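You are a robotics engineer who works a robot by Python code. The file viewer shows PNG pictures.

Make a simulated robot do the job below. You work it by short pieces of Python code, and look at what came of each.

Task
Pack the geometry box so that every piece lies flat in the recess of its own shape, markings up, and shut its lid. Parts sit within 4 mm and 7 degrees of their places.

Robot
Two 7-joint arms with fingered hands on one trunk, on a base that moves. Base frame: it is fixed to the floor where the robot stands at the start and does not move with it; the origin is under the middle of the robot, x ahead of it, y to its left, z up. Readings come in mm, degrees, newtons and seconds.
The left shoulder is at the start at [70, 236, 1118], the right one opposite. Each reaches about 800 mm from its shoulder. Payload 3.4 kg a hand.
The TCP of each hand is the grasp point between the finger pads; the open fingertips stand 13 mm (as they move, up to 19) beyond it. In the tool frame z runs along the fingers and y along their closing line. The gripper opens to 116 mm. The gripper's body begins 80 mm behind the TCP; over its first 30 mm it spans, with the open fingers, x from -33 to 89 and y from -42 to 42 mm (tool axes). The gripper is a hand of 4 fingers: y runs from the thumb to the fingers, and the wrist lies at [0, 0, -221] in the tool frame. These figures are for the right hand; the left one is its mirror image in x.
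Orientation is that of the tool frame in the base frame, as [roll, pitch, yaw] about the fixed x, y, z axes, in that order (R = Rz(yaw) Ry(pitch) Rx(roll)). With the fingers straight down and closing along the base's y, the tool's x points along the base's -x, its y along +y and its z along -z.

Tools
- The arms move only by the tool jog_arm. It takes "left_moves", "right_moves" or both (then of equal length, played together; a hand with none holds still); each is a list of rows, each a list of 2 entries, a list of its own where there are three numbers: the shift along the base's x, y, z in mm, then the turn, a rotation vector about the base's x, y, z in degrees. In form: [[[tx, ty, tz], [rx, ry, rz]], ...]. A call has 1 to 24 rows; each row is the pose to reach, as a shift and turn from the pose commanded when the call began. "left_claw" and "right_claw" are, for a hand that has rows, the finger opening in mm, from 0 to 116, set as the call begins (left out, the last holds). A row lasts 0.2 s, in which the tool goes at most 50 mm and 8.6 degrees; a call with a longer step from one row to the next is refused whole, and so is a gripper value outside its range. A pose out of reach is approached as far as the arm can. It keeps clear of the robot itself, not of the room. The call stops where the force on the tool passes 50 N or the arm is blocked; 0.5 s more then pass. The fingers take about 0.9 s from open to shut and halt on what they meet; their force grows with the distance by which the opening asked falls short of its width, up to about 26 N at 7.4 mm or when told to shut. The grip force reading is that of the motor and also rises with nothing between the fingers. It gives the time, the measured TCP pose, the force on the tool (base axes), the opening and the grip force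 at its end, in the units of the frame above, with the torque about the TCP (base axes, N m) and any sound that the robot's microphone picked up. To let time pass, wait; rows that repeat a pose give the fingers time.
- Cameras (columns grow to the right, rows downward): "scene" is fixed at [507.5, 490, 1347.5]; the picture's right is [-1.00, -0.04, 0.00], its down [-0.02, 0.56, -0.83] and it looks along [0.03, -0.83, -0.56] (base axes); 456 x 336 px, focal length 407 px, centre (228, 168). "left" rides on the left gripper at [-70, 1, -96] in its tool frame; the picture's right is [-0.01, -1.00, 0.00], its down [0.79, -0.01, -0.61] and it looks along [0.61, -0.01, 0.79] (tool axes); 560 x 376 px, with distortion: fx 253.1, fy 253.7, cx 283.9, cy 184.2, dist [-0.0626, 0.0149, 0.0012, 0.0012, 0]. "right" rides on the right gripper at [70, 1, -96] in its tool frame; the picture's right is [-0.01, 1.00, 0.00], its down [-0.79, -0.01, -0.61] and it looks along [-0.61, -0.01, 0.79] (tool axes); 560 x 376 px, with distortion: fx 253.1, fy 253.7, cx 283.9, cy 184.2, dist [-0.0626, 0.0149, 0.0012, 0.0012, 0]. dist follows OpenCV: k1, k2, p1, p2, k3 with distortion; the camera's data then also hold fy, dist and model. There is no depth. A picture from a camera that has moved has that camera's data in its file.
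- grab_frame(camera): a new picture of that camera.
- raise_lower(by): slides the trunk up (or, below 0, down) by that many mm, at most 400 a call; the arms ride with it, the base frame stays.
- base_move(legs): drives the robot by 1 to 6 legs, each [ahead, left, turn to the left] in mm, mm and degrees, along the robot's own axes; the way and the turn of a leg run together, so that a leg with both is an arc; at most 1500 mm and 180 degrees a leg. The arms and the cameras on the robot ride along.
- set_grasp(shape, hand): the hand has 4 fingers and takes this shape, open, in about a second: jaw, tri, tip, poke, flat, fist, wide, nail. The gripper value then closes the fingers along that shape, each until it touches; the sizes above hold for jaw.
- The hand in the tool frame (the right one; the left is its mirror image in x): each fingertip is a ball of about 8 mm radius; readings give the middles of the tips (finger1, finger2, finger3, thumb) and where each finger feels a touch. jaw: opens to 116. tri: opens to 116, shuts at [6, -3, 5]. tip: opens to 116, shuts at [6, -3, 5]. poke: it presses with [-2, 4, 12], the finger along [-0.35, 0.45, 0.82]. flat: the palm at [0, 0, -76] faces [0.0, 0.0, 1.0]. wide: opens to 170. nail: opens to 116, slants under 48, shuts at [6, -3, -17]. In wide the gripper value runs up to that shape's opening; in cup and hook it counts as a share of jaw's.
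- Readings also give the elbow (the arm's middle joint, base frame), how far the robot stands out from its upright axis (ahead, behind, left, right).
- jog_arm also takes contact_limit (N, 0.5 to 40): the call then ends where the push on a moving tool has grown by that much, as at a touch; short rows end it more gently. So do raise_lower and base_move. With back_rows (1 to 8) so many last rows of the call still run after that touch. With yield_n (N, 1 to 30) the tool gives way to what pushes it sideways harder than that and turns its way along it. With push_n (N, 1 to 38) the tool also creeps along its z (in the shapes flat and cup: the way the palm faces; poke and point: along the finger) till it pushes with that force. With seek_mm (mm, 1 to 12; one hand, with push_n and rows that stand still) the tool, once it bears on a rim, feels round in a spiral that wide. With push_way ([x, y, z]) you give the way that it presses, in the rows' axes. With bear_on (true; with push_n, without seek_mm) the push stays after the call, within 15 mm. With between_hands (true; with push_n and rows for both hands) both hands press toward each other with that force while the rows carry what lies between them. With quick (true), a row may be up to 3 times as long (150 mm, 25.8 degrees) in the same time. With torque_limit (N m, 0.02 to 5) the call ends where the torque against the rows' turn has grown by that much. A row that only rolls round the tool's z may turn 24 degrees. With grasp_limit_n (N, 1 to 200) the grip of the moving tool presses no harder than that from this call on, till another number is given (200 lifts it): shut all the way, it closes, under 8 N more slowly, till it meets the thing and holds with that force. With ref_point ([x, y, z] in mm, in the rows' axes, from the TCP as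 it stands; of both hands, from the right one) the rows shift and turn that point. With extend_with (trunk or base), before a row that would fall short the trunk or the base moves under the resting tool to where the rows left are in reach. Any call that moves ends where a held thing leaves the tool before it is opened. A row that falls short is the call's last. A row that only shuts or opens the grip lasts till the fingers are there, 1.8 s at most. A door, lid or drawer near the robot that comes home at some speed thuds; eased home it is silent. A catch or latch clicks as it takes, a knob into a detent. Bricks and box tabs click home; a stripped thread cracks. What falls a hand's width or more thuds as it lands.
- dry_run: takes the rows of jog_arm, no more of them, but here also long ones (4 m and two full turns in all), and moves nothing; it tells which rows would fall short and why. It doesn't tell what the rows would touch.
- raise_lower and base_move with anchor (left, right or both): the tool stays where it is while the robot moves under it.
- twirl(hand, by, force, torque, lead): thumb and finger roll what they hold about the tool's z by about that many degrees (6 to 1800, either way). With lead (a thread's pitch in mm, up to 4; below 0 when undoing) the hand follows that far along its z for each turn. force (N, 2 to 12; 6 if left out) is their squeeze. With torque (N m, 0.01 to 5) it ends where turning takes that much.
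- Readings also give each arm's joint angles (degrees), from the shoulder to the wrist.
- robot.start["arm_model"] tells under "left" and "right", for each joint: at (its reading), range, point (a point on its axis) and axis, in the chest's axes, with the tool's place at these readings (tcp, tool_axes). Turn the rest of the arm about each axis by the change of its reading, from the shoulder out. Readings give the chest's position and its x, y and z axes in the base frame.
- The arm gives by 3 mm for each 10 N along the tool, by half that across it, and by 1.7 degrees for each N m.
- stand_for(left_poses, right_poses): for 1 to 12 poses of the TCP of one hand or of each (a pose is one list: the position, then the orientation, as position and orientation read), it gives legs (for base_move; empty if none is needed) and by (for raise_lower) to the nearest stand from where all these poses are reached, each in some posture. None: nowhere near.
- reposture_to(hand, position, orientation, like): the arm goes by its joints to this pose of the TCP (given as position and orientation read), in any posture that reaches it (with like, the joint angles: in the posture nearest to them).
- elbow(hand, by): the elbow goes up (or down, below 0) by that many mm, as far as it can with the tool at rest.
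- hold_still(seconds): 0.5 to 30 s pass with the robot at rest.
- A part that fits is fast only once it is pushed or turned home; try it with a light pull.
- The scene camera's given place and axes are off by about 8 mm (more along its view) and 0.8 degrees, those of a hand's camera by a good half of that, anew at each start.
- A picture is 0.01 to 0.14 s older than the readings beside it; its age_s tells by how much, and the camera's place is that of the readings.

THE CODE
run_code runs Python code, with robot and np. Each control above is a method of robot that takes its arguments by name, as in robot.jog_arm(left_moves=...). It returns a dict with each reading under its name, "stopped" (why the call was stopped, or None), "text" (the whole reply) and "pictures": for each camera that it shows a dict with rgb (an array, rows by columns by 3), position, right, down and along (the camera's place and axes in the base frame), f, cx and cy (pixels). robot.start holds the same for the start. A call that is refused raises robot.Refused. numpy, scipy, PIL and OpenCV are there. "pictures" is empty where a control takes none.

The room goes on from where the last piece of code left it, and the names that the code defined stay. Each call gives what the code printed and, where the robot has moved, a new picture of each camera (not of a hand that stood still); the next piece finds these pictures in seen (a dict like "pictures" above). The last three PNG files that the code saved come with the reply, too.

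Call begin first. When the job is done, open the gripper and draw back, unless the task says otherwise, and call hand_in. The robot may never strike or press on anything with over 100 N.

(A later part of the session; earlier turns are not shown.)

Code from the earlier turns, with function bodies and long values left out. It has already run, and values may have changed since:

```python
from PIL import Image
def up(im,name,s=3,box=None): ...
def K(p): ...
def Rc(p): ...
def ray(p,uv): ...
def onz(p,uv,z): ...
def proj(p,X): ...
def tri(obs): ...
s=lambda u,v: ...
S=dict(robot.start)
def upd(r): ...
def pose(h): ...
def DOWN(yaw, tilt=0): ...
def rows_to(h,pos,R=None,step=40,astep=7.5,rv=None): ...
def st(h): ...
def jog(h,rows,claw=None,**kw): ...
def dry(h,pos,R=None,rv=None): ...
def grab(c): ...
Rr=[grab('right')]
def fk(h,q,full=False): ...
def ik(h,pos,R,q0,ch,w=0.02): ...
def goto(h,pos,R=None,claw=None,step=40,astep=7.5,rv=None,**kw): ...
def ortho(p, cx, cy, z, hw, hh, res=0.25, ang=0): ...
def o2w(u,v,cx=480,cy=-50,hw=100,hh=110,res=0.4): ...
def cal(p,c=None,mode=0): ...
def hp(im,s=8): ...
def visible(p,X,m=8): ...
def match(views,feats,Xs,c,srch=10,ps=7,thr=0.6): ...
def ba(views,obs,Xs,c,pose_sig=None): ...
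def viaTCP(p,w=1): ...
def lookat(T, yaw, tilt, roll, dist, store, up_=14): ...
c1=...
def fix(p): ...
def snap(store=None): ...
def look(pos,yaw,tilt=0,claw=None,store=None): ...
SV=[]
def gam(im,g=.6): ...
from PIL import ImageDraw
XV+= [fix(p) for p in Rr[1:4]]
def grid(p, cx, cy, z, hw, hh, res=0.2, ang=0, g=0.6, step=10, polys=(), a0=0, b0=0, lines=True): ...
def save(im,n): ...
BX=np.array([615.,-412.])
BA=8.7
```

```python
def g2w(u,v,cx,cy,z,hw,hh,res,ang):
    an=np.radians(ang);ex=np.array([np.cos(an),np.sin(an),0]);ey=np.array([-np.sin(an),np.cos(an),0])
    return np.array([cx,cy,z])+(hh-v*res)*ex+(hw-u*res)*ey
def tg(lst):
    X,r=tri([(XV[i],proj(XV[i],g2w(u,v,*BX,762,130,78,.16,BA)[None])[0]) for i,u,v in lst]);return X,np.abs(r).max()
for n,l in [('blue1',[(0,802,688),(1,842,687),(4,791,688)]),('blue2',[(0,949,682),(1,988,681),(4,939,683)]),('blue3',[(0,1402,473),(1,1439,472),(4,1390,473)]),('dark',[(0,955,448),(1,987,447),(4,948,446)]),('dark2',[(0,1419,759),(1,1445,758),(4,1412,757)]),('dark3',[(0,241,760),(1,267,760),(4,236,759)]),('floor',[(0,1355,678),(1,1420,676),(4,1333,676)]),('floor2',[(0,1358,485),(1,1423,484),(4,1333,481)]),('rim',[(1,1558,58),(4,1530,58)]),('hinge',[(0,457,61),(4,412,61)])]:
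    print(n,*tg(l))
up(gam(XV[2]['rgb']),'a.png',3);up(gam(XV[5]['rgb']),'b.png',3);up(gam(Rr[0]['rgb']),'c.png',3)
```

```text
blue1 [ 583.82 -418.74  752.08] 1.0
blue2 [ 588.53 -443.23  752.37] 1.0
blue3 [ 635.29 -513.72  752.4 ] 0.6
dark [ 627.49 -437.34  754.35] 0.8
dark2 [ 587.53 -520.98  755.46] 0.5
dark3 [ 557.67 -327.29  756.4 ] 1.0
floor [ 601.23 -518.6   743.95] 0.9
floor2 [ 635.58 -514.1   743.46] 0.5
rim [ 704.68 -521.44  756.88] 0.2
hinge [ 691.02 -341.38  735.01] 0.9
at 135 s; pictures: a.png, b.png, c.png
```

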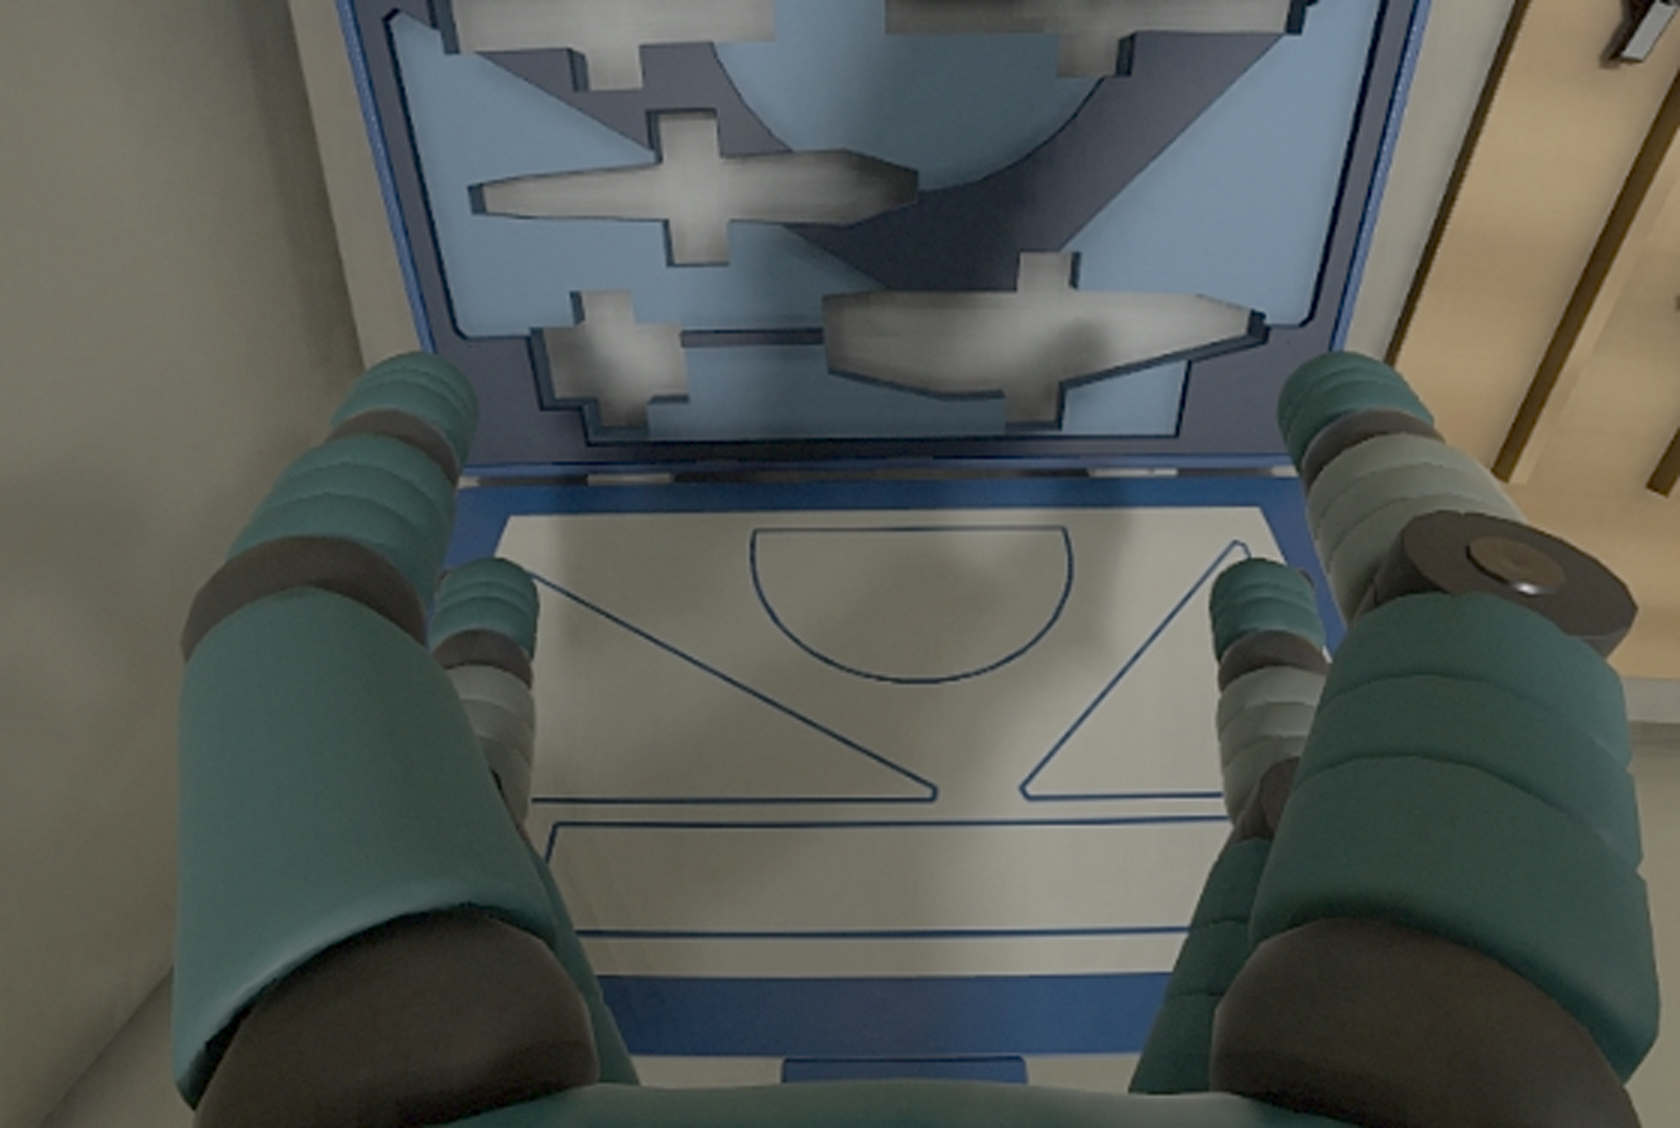

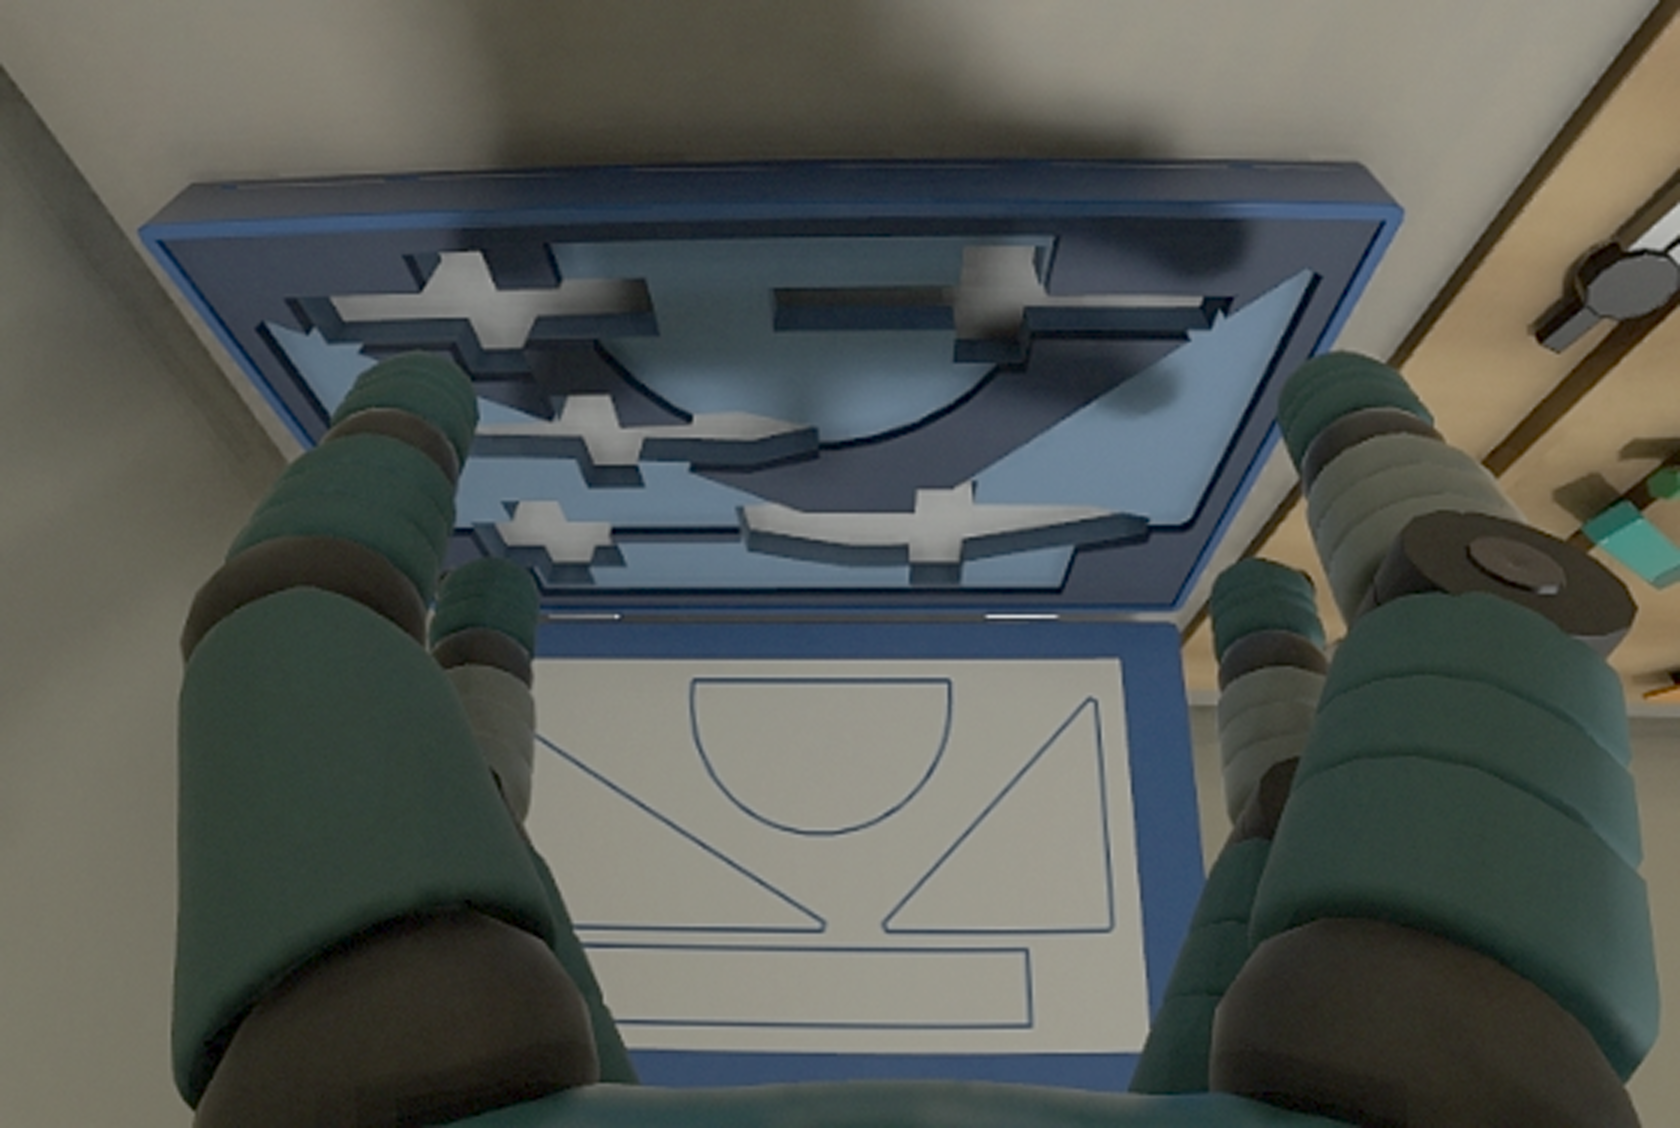

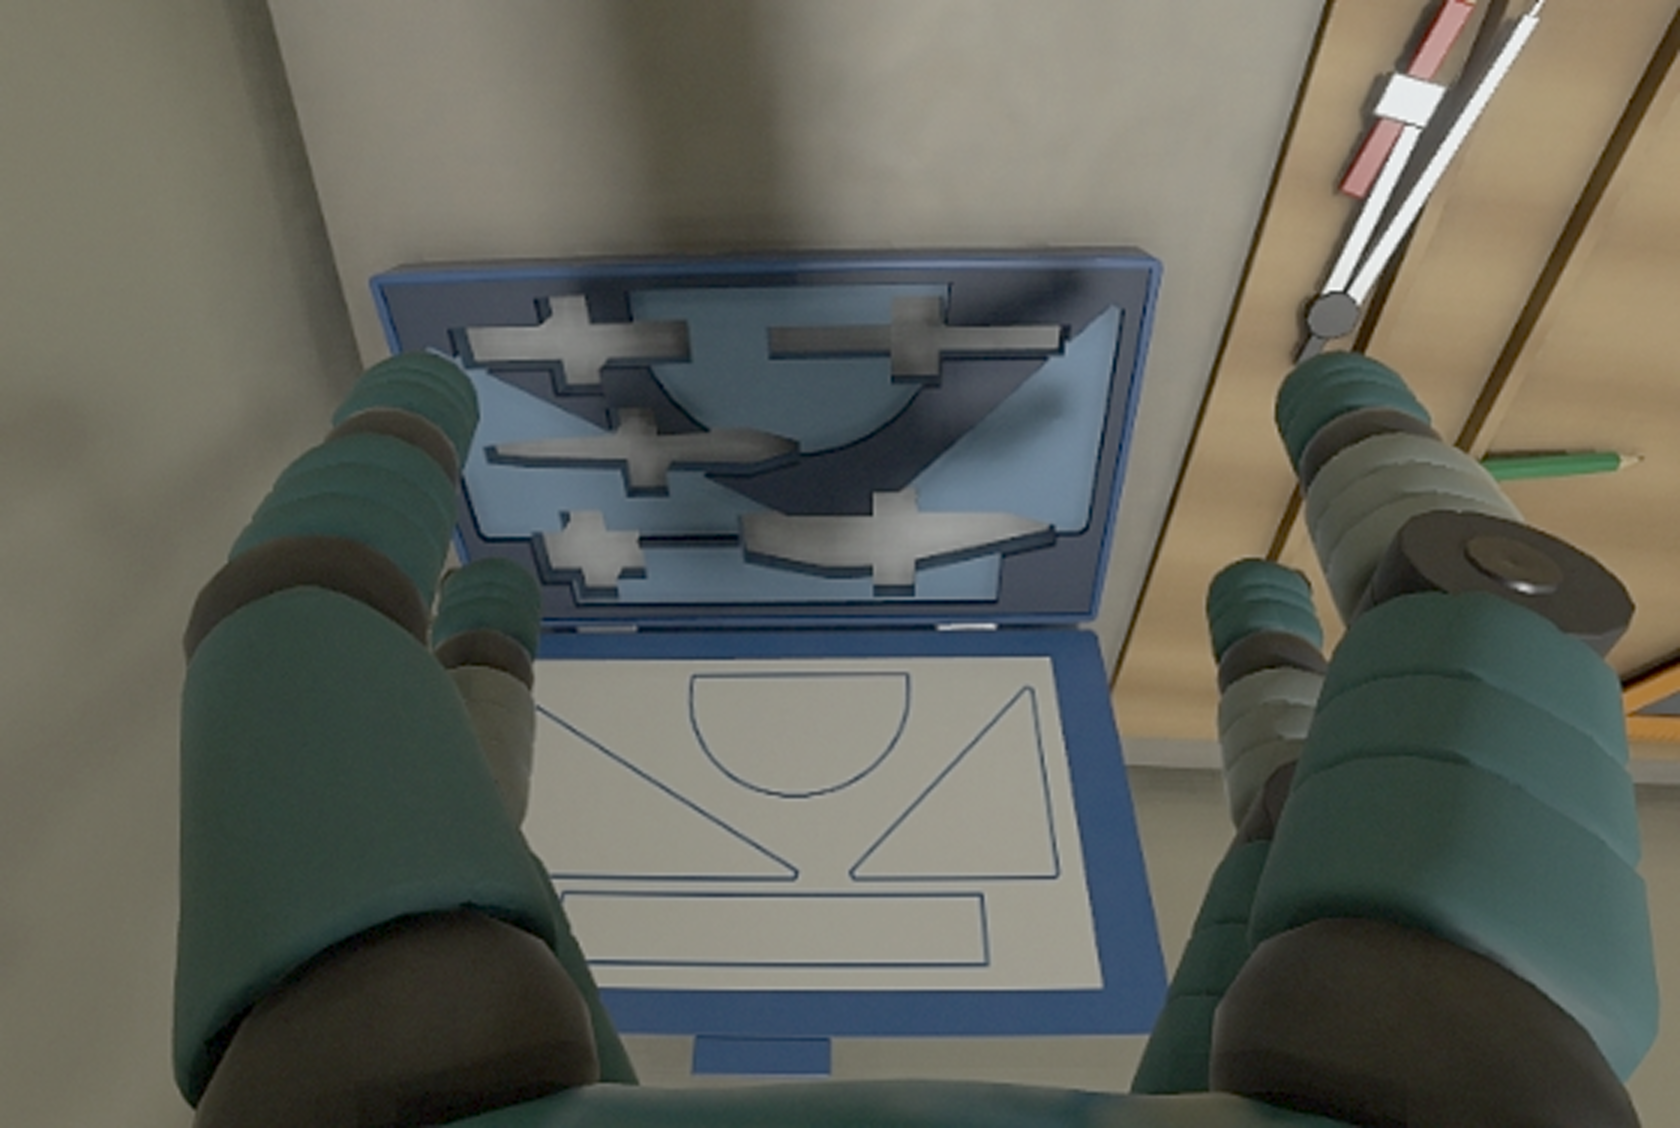

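```python
R0=fix(Rr[0])
BA=9.45;BX=np.array([616.,-413.])
def w2b(X):
    an=np.radians(BA);X=np.asarray(X,float);d=X[...,:2]-BX
    return np.stack([d[...,0]*np.cos(an)+d[...,1]*np.sin(an),-d[...,0]*np.sin(an)+d[...,1]*np.cos(an),X[...,2]],-1)
def b2w(B):
    an=np.radians(BA);B=np.asarray(B,float)
    return np.stack([BX[0]+B[...,0]*np.cos(an)-B[...,1]*np.sin(an),BX[1]+B[...,0]*np.sin(an)+B[...,1]*np.cos(an),B[...,2]],-1)
t3=lambda u,v:((u+.5)/3-.5,(v+.5)/3-.5)
for n,l in [('paper low',[(XV[2],1259,507),(XV[5],1120,658),(R0,1050,657)]),('prot r',[(XV[2],1065,528),(XV[5],949,680),(R0,908,674)]),('prot l',[(XV[2],755,530),(XV[5],694,680),(R0,693,675)]),('tri',[(XV[2],1026,797),(XV[5],885,930),(R0,853,877)]),('tri2',[(XV[2],934,799),(XV[5],823,929),(R0,796,877)]),('tab',[(XV[2],1024,1057),(R0,830,1039)]),('tab',[(XV[2],785,1060),(R0,695,1038)]),('lidlow',[(XV[5],1178,625),(R0,1095,631)])]:
    X,r=tri([(p,t3(u,v)) for p,u,v in l]);print(n,X,w2b(X),np.abs(r).max())
print('box foot',w2b(onz(XV[5],t3(1360,163),741)),w2b(onz(XV[5],t3(1403,209),757)),w2b(onz(XV[5],t3(192,185),741)),w2b(onz(XV[5],t3(140,232),757)))
save(grid(XV[0],*BX,752.3,130,78,0.16,BA),'a.png')
save(grid(XV[1],*BX,752.3,130,78,0.16,BA),'b.png')
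save(grid(XV[2],*BX,752.3,130,78,0.16,BA),'c.png')
```

```text
paper low [ 675.75 -302.57  770.26] [ 77.07  99.12 770.26] 0.4
prot r [ 687.16 -355.16  776.41] [ 79.69  45.37 776.41] 0.7
prot l [ 699.98 -434.17  776.67] [ 79.37 -34.67 776.67] 0.6
tri [ 716.62 -371.1   843.22] [106.14  24.81 843.22] 0.8
tri2 [ 720.1  -388.9   842.93] [106.65   6.69 842.93] 0.6
tab [ 733.85 -374.53  884.62] [122.57  18.6  884.62] 1.0
tab [ 736.34 -413.    886.72] [118.71 -19.76 886.72] 0.7
lidlow [ 667.45 -285.08  761.47] [ 71.75 117.74 761.47] 0.1
box foot [-63.68 115.85 741.  ] [-62.72 117.62 757.  ] [ -63.03 -119.25  741.  ] [ -61.83 -121.41  757.  ]
at 135 s; pictures: a.png, b.png, c.png
```

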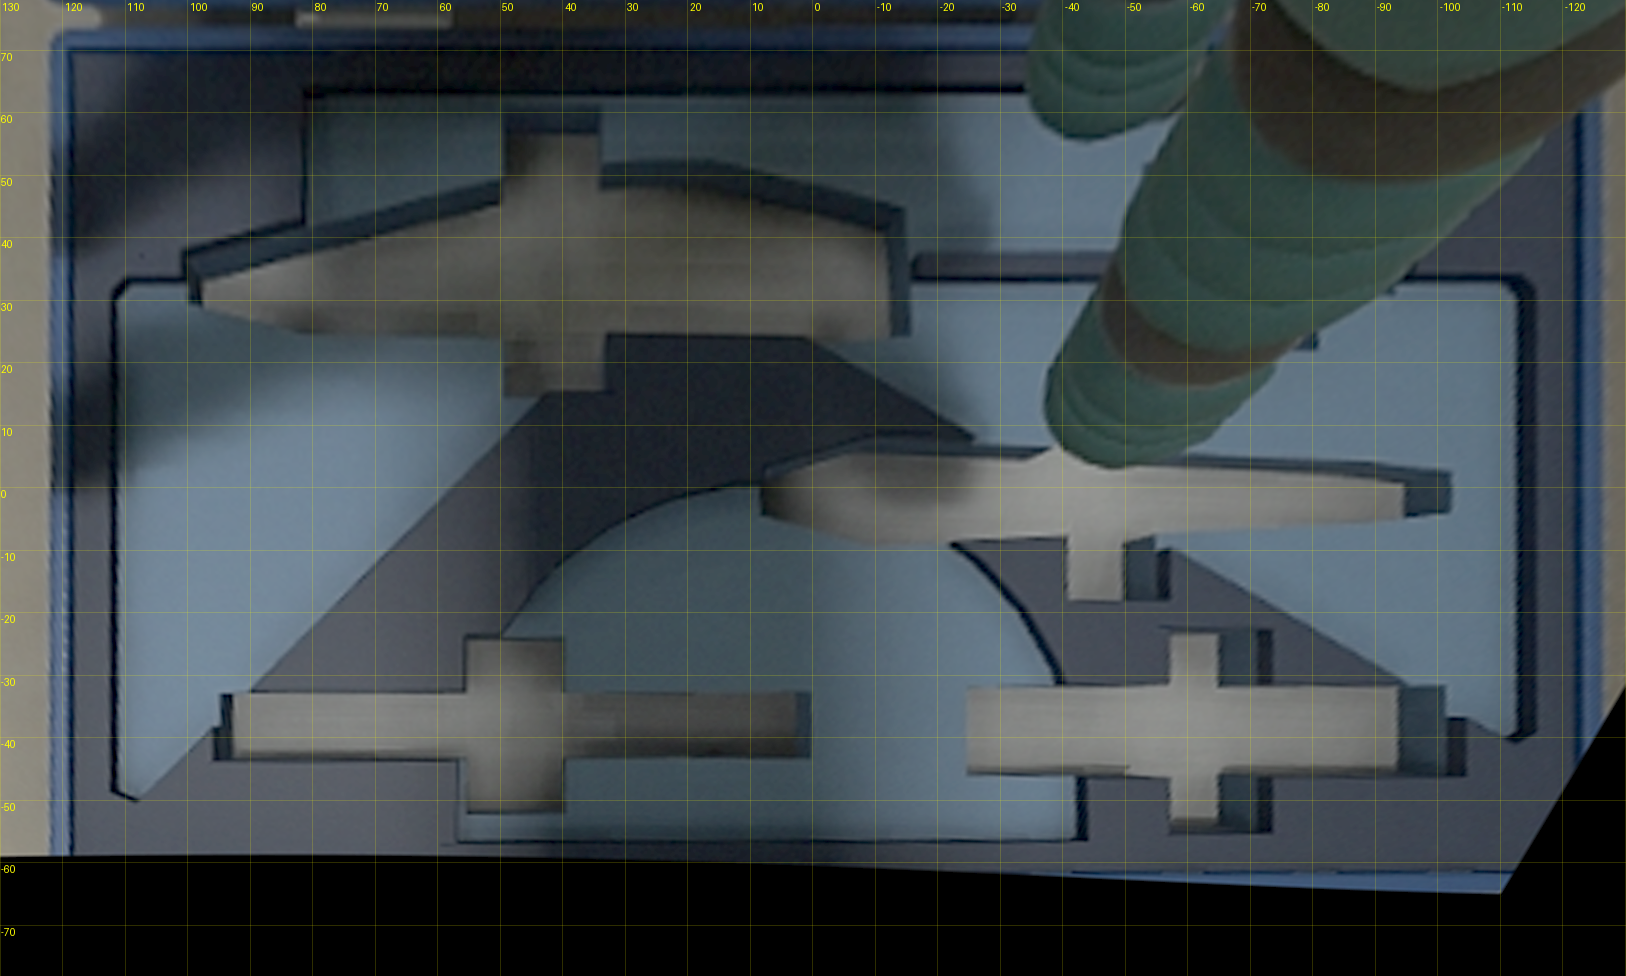

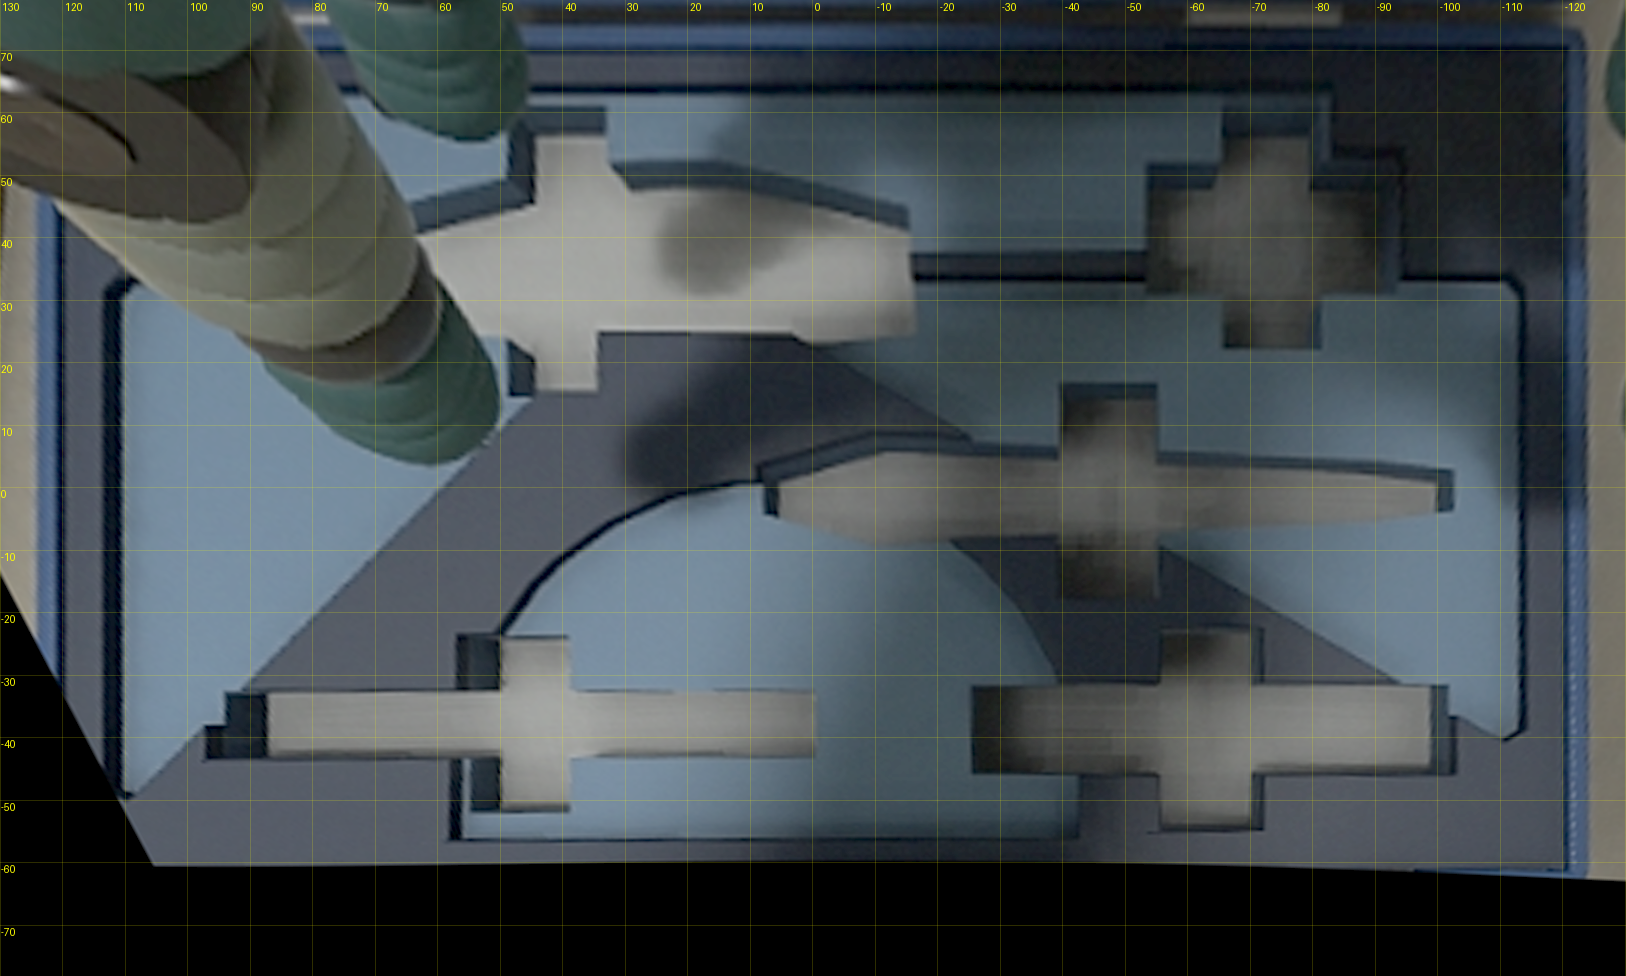

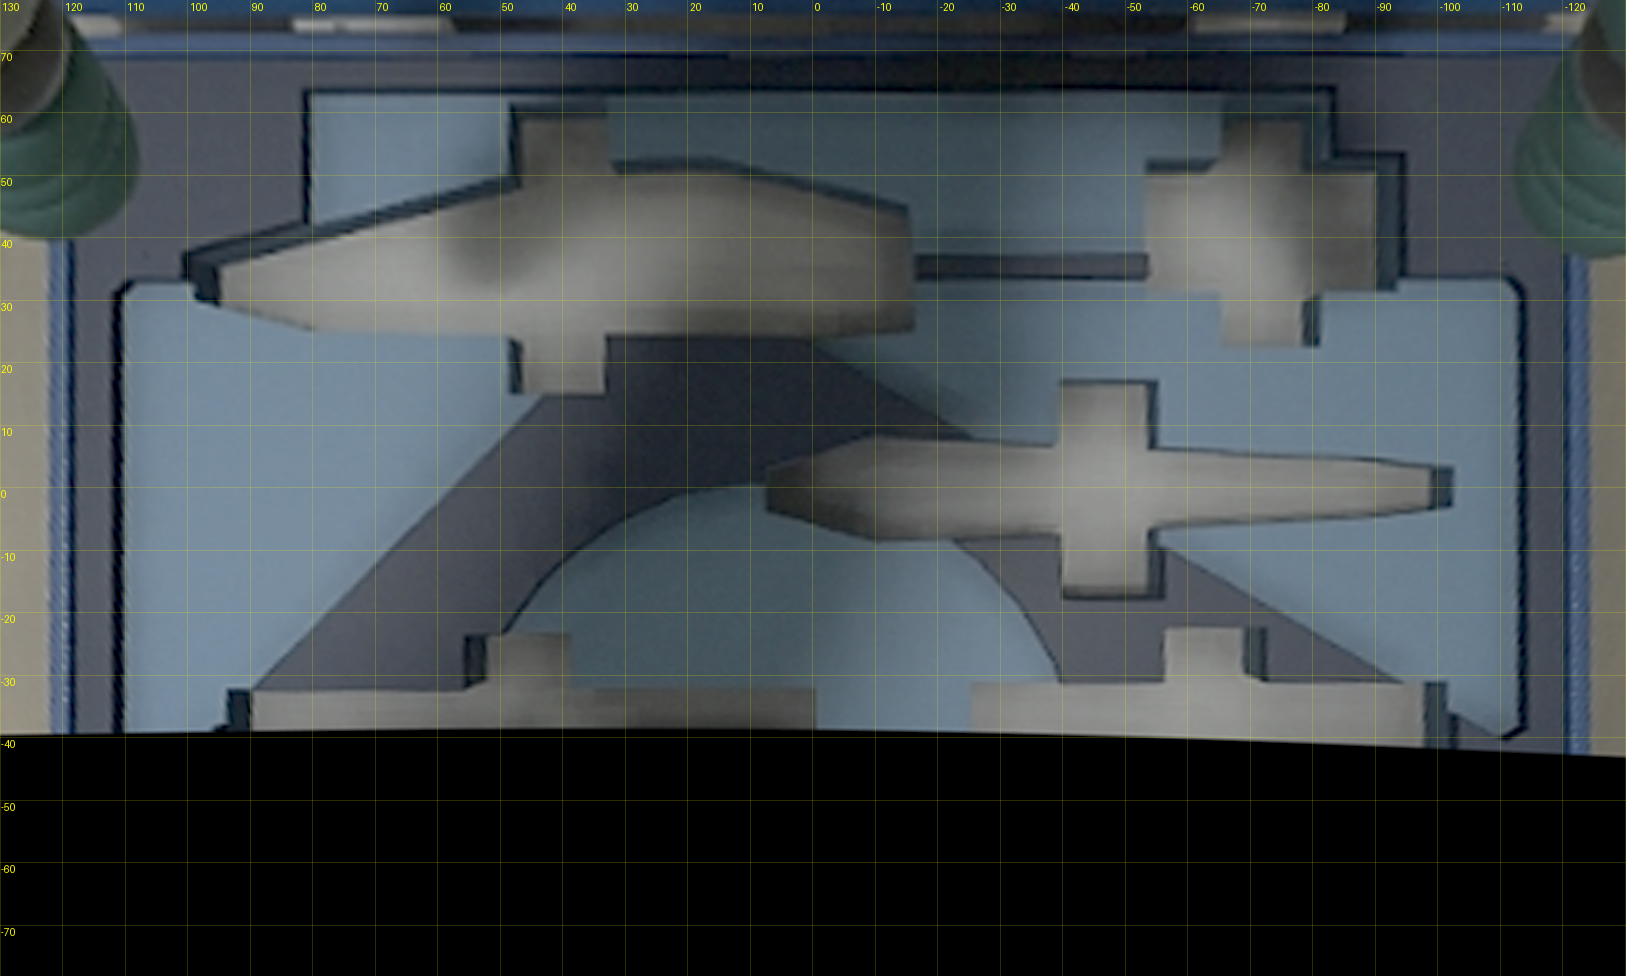

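```python
G={}
def gv(name,p,cx,cy,z,hw,hh,res,ang=0,**kw):
    G[name]=(p,cx,cy,z,hw,hh,res,ang);return grid(p,cx,cy,z,hw,hh,res,ang,a0=cx if ang==0 else 0,b0=cy if ang==0 else 0,**kw)
def gp(name,u,v):
    p=G[name][0];return p,proj(p,g2w(u,v,*G[name][1:])[None])[0]
def gt(*l):
    X,r=tri([gp(*a) for a in l]);return X.round(1),float(np.abs(r).max())
save(np.vstack([gv('A',SV[0],630,-155,752,65,75,0.16,lines=False)]),'a.png')
save(np.vstack([gv('B',SV[1],630,-155,752,65,75,0.16,lines=False)]),'b.png')
save(np.vstack([gv('C',SV[2],630,-155,752,65,75,0.16,lines=False)]),'c.png')
```

```text
at 135 s; pictures: a.png, b.png, c.png
```

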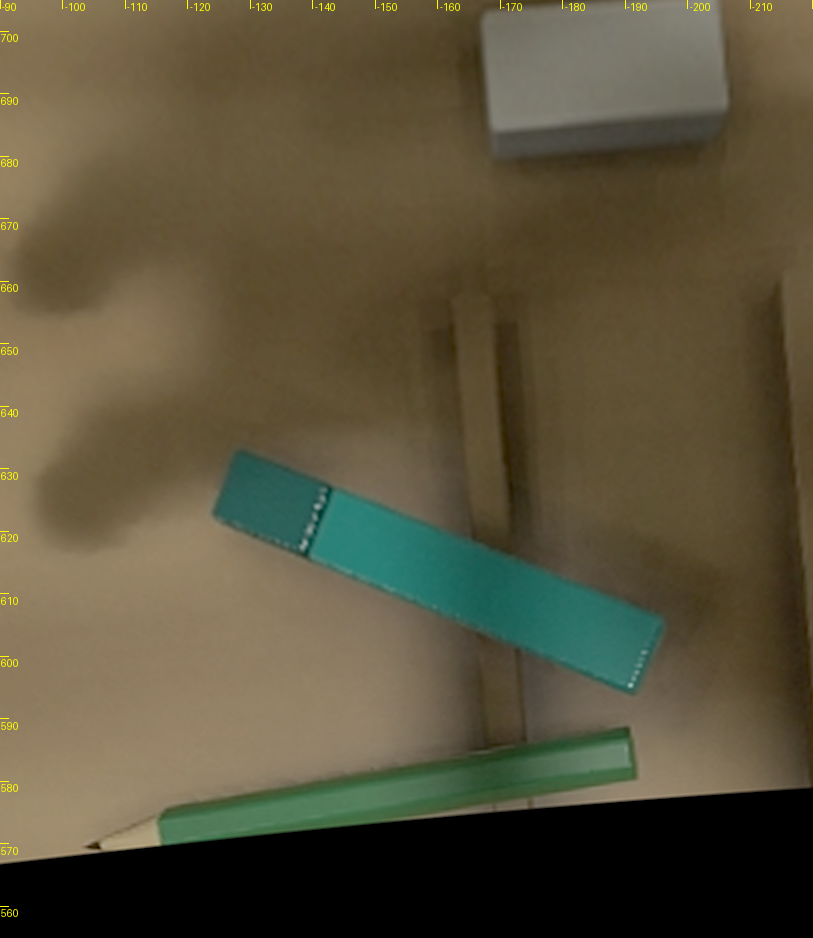

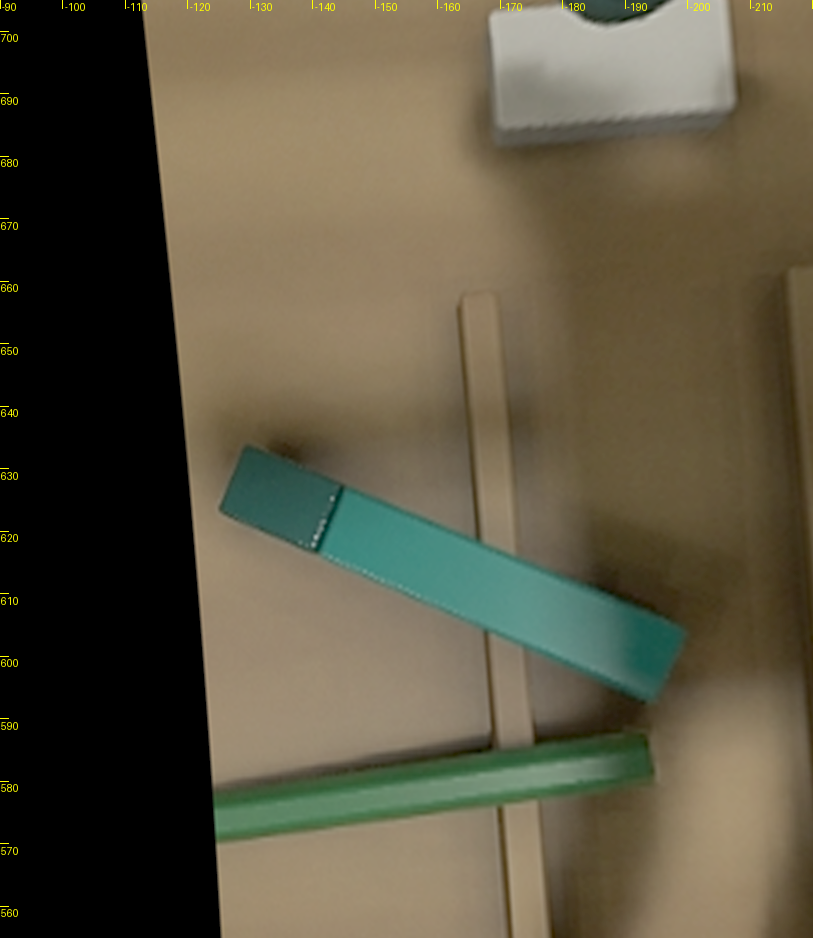

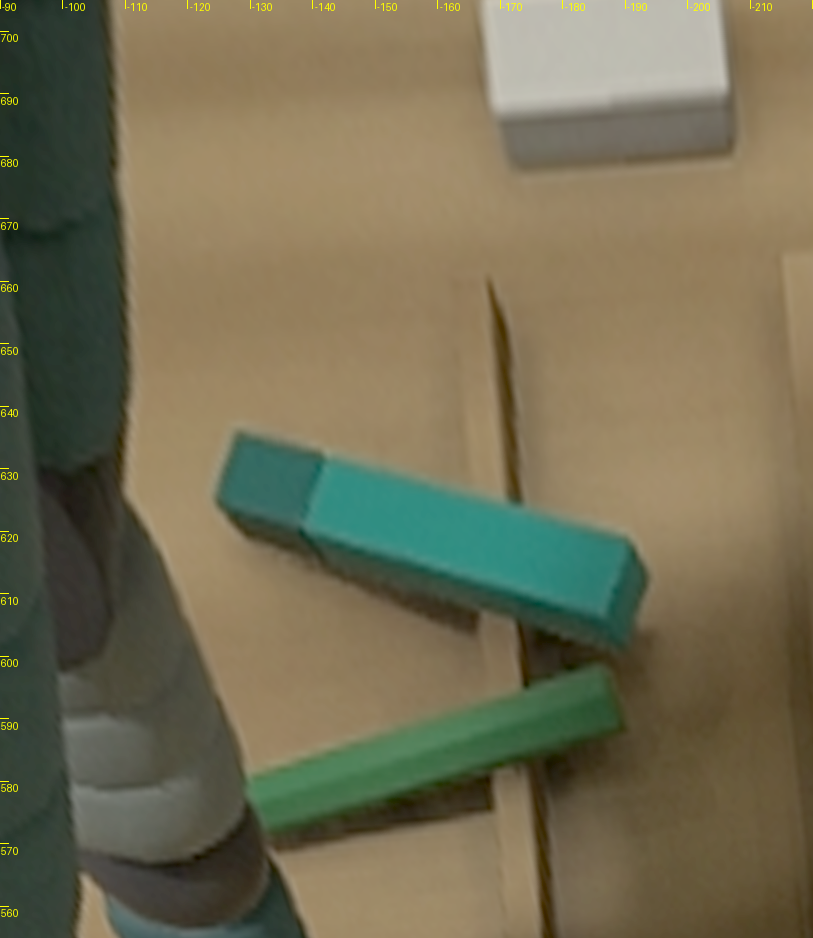

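```python
print('case cap far',gt(('A',238,450),('B',246,446),('C',238,431)))
print('case cap near',gt(('A',213,512),('B',220,508),('C',216,495)))
print('case end far',gt(('A',657,620),('B',685,631),('C',627,538)))
print('case end near',gt(('A',627,690),('B',651,702),('C',604,617)))
print('pencil end',gt(('A',632,753),('B',650,755),('C',616,698)))
print('eraser near left top',gt(('A',491,128),('B',498,130),('C',491,113)))
print('eraser near right top',gt(('A',728,108),('B',736,107),('C',729,93)))
print('eraser near left bot',gt(('A',492,160),('B',496,146),('C',510,171)))
print('eraser near right bot',gt(('A',720,140),('B',722,128),('C',735,152)))
print('rail end',gt(('A',490,292),('B',496,292),('C',489,277)))
save(gv('D',SV[2],465,-225,752,70,85,0.17,lines=False),'a.png')
save(gv('E',SV[3],465,-225,752,70,85,0.17,lines=False),'b.png')
save(np.hstack([gv('F',SV[4],465,-225,752,70,85,0.17,lines=False),gv('H',SV[5],465,-225,752,70,85,0.17,lines=False)]),'c.png')
```

```text
case cap far (array([ 632.7, -129.6,  754.8]), 1.2)
case cap near (array([ 623.1, -125.5,  754.3]), 1.3)
case end far (array([ 603.6, -194.5,  767.4]), 1.9)
case end near (array([ 593.5, -190.3,  765.7]), 2.0)
pencil end (array([ 584.8, -191.1,  761.9]), 1.9)
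eraser near left top (array([ 683. , -169.3,  754.6]), 0.8)
eraser near right top (array([ 686.6, -206.7,  754.2]), 0.8)
eraser near left bot (array([ 683.2, -169.4,  747.6]), 1.3)
eraser near right bot (array([ 686.2, -206.6,  747.7]), 0.8)
rail end (array([ 657.4, -169. ,  754.4]), 0.7)
at 135 s; pictures: a.png, b.png, c.png
```

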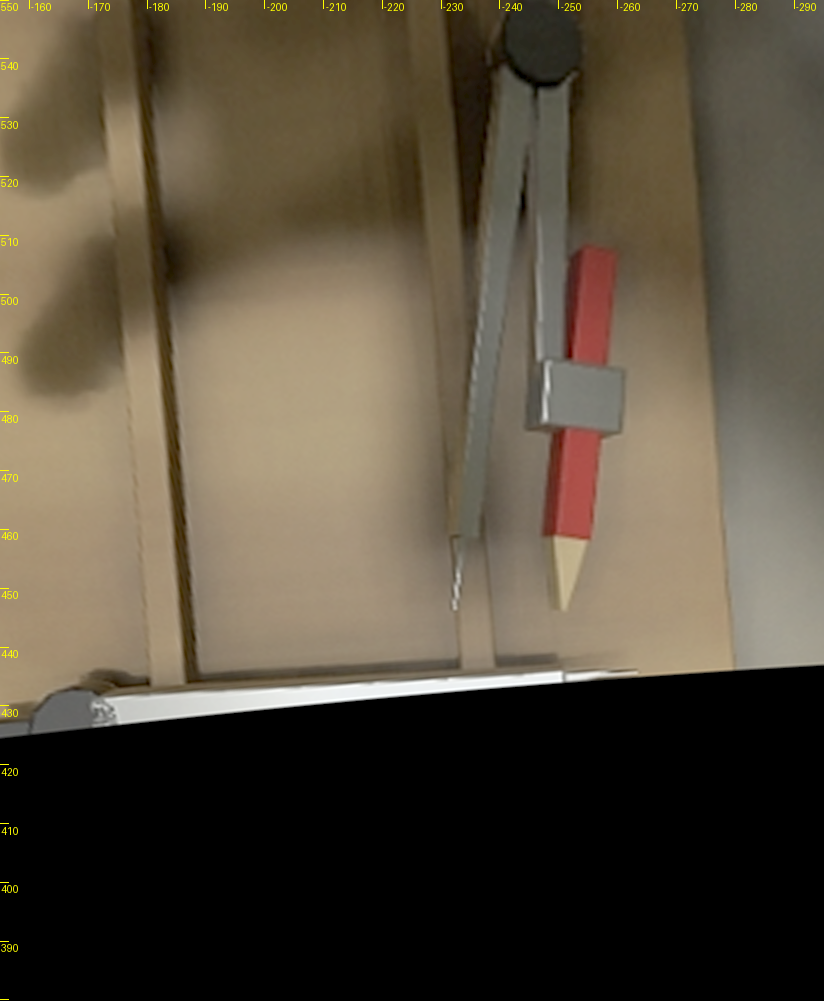

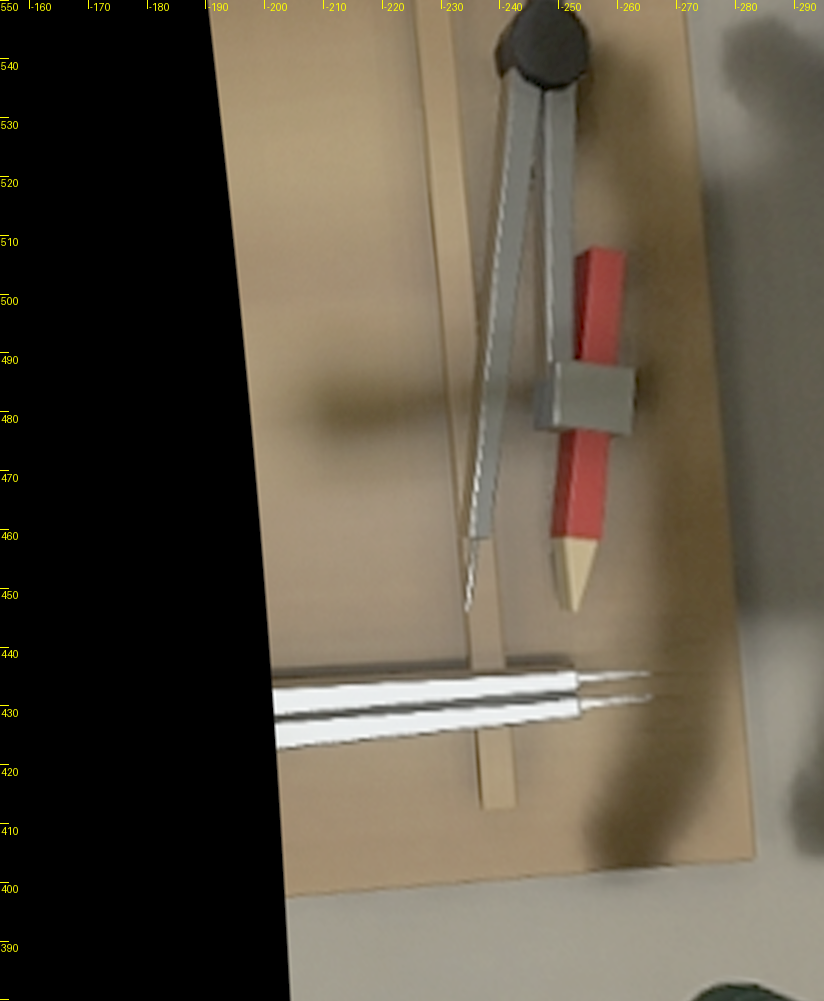

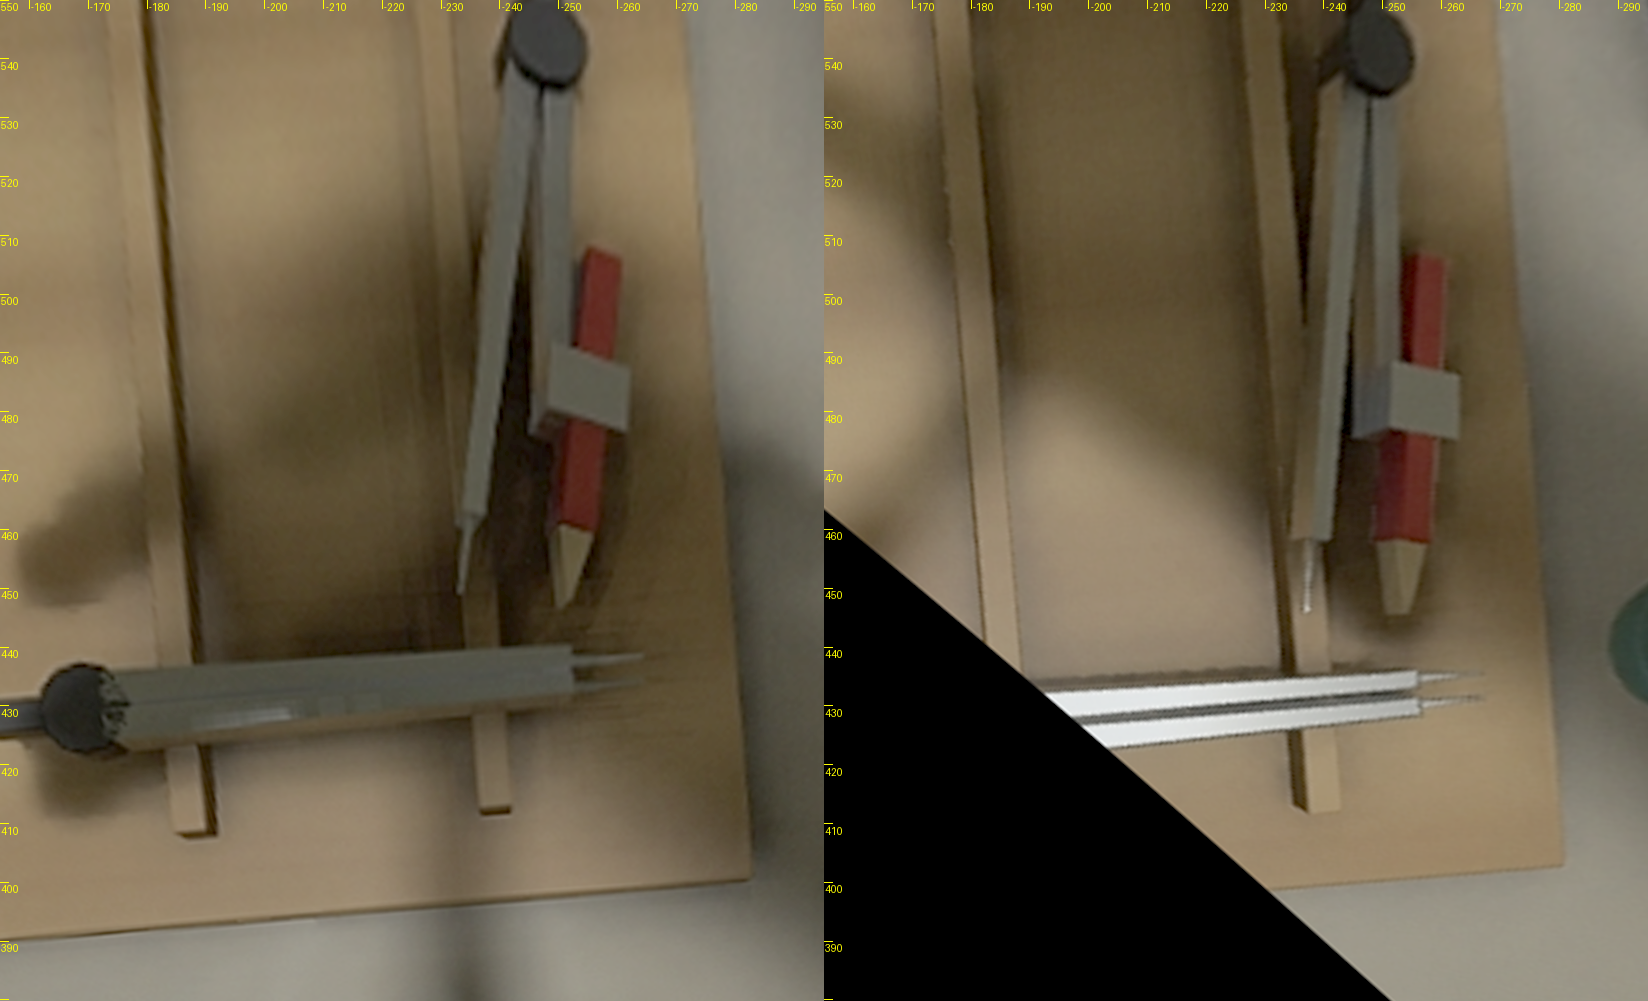

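```python
h=824
print('needle',gt(('D',455,609),('E',468,610),('F',461,595),('H',1307-h,611)))
print('pencil tip',gt(('D',558,610),('E',571,610),('F',560,608),('H',1396-h,614)))
print('clamp top in far',gt(('D',544,358),('E',555,361),('F',553,343),('H',1393-h,362)))
print('clamp top in near',gt(('D',544,425),('E',554,427),('F',548,408),('H',1391-h,431)))
print('clamp top out far',gt(('D',626,368),('E',634,368),('F',630,368),('H',1459-h,370)))
print('clamp top out near',gt(('D',623,434),('E',631,434),('F',627,433),('H',1458-h,439)))
print('head',gt(('D',543,45),('E',551,46),('F',549,48),('H',1379-h,55)))
print('red end',gt(('D',596,246),('E',607,247),('F',603,250),('H',1428-h,256)))
print('div tip far',gt(('D',638,672),('E',651,674),('F',645,655),('H',1483-h,674)))
print('div tip near',gt(('E',652,697),('F',646,680),('H',1484-h,697)))
print('div leg end',gt(('E',577,671),('F',572,646),('H',1417-h,671)))
print('div head',gt(('D',72,727),('F',85,708)))
print('board corner',gt(('E',755,858),('F',750,879),('H',1563-h,864)))
print('rail end',gt(('E',516,808),('F',511,805),('H',1341-h,811)))
goto('right',[560,-330,850],DOWN(160,0))
goto('right',[500,-130,800],DOWN(95,0),10)
goto('right',[500,-130,768],DOWN(95,0));st('right')
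r=goto('right',[500,-130,754],DOWN(95,0),step=1,contact_limit=2);print(r['text'])
```

```text
needle (array([ 446.6, -233.7,  758.8]), 2.0)
pencil tip (array([ 446.1, -250.6,  754.4]), 1.9)
clamp top in far (array([ 487.4, -248.2,  758.6]), 1.7)
clamp top in near (array([ 476.4, -247.8,  759. ]), 1.4)
clamp top out far (array([ 487. , -262. ,  753.2]), 1.2)
clamp top out near (array([ 475.6, -261.4,  753.8]), 1.3)
head (array([ 540.7, -248.1,  753.7]), 1.3)
red end (array([ 507.4, -257.3,  752.4]), 1.6)
div tip far (array([ 436.4, -263.4,  758.3]), 1.8)
div tip near (array([ 432.4, -264.1,  757.6]), 0.6)
div leg end (array([ 437. , -251.6,  760.3]), 0.7)
div head (array([ 427.9, -171.1,  758.3]), 2.1)
board corner (array([ 401.5, -285.1,  745.2]), 1.1)
rail end (array([ 412.8, -242.2,  753.6]), 0.7)
right t 139.4 pos [501.7, -129.8, 766.7] ori [-180.0, 0.3, 95.1] F [0.4, -0.3, -0.1] w 9.2 gf 0.1 stop None
STOP stopped in row 11 (right hand): the force on the tool changed by as much as was asked; the commanded pose now lies on the row's line, as far along as the tool got
time: 142.1
left_position: [400.0, 274.0, 949.3]
left_orientation: [-179.9, 2.5, -179.9]
left_ft_force: [-0.1, 0.1, 0.3]
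left_ft_torque: [0.0, 0.01, -0.04]
left_gripper_width: 116.0
left_gripper_force: 0.1
left_shape: jaw
left_fingertips: [[-19.2, 66.2, 5.1], [18.6, 66.0, 4.9], [19.2, -66.0, 4.5], [-19.4, -65.3, 5.2]]
left_joint angles: [80.1, 77.8, -69.3, 144.2, -84.7, 97.0, -23.7]
left_elbow: [240.6, 540.5, 1125.2]
right_position: [497.8, -125.7, 760.0]
right_orientation: [-180.0, 0.2, 95.1]
right_ft_force: [0.1, -0.3, 1.1]
right_ft_torque: [0.03, 0.02, 0.02]
right_gripper_width: 9.3
right_gripper_force: 0.0
right_shape: jaw
right_fingertips: [[19.4, 13.2, 5.0], [-19.2, 12.8, 4.5], [-19.3, -13.4, 5.7], [18.0, -12.6, 4.7]]
right_touch: [-, -, -, [21.1, -14.2, 14.1]]
right_joint angles: [65.8, 48.8, -89.3, 111.1, 68.4, -79.6, 59.0]
right_elbow: [342.7, -383.4, 1045.7]
right joints allow a turn about the tool's z of: [120.0, -230.0]
trunk travel left (down, up): [-636.0, 304.0]
robot x, y, heading: [88.7, 42.9, 0.1]
stands out: [465.0, 263.0, 562.0, 485.0]
chest position: [89.7, 40.4, 1129.1]
chest axes: [[1.0, 0.0002, -0.002], [-0.0002, 1.0, -0.0003], [0.002, 0.0003, 1.0]]
stopped in row 11 (right hand): the force on the tool changed by as much as was asked; the commanded pose now lies on the row's line, as far along as the tool got
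at 142 s; pictures: scene, right
```

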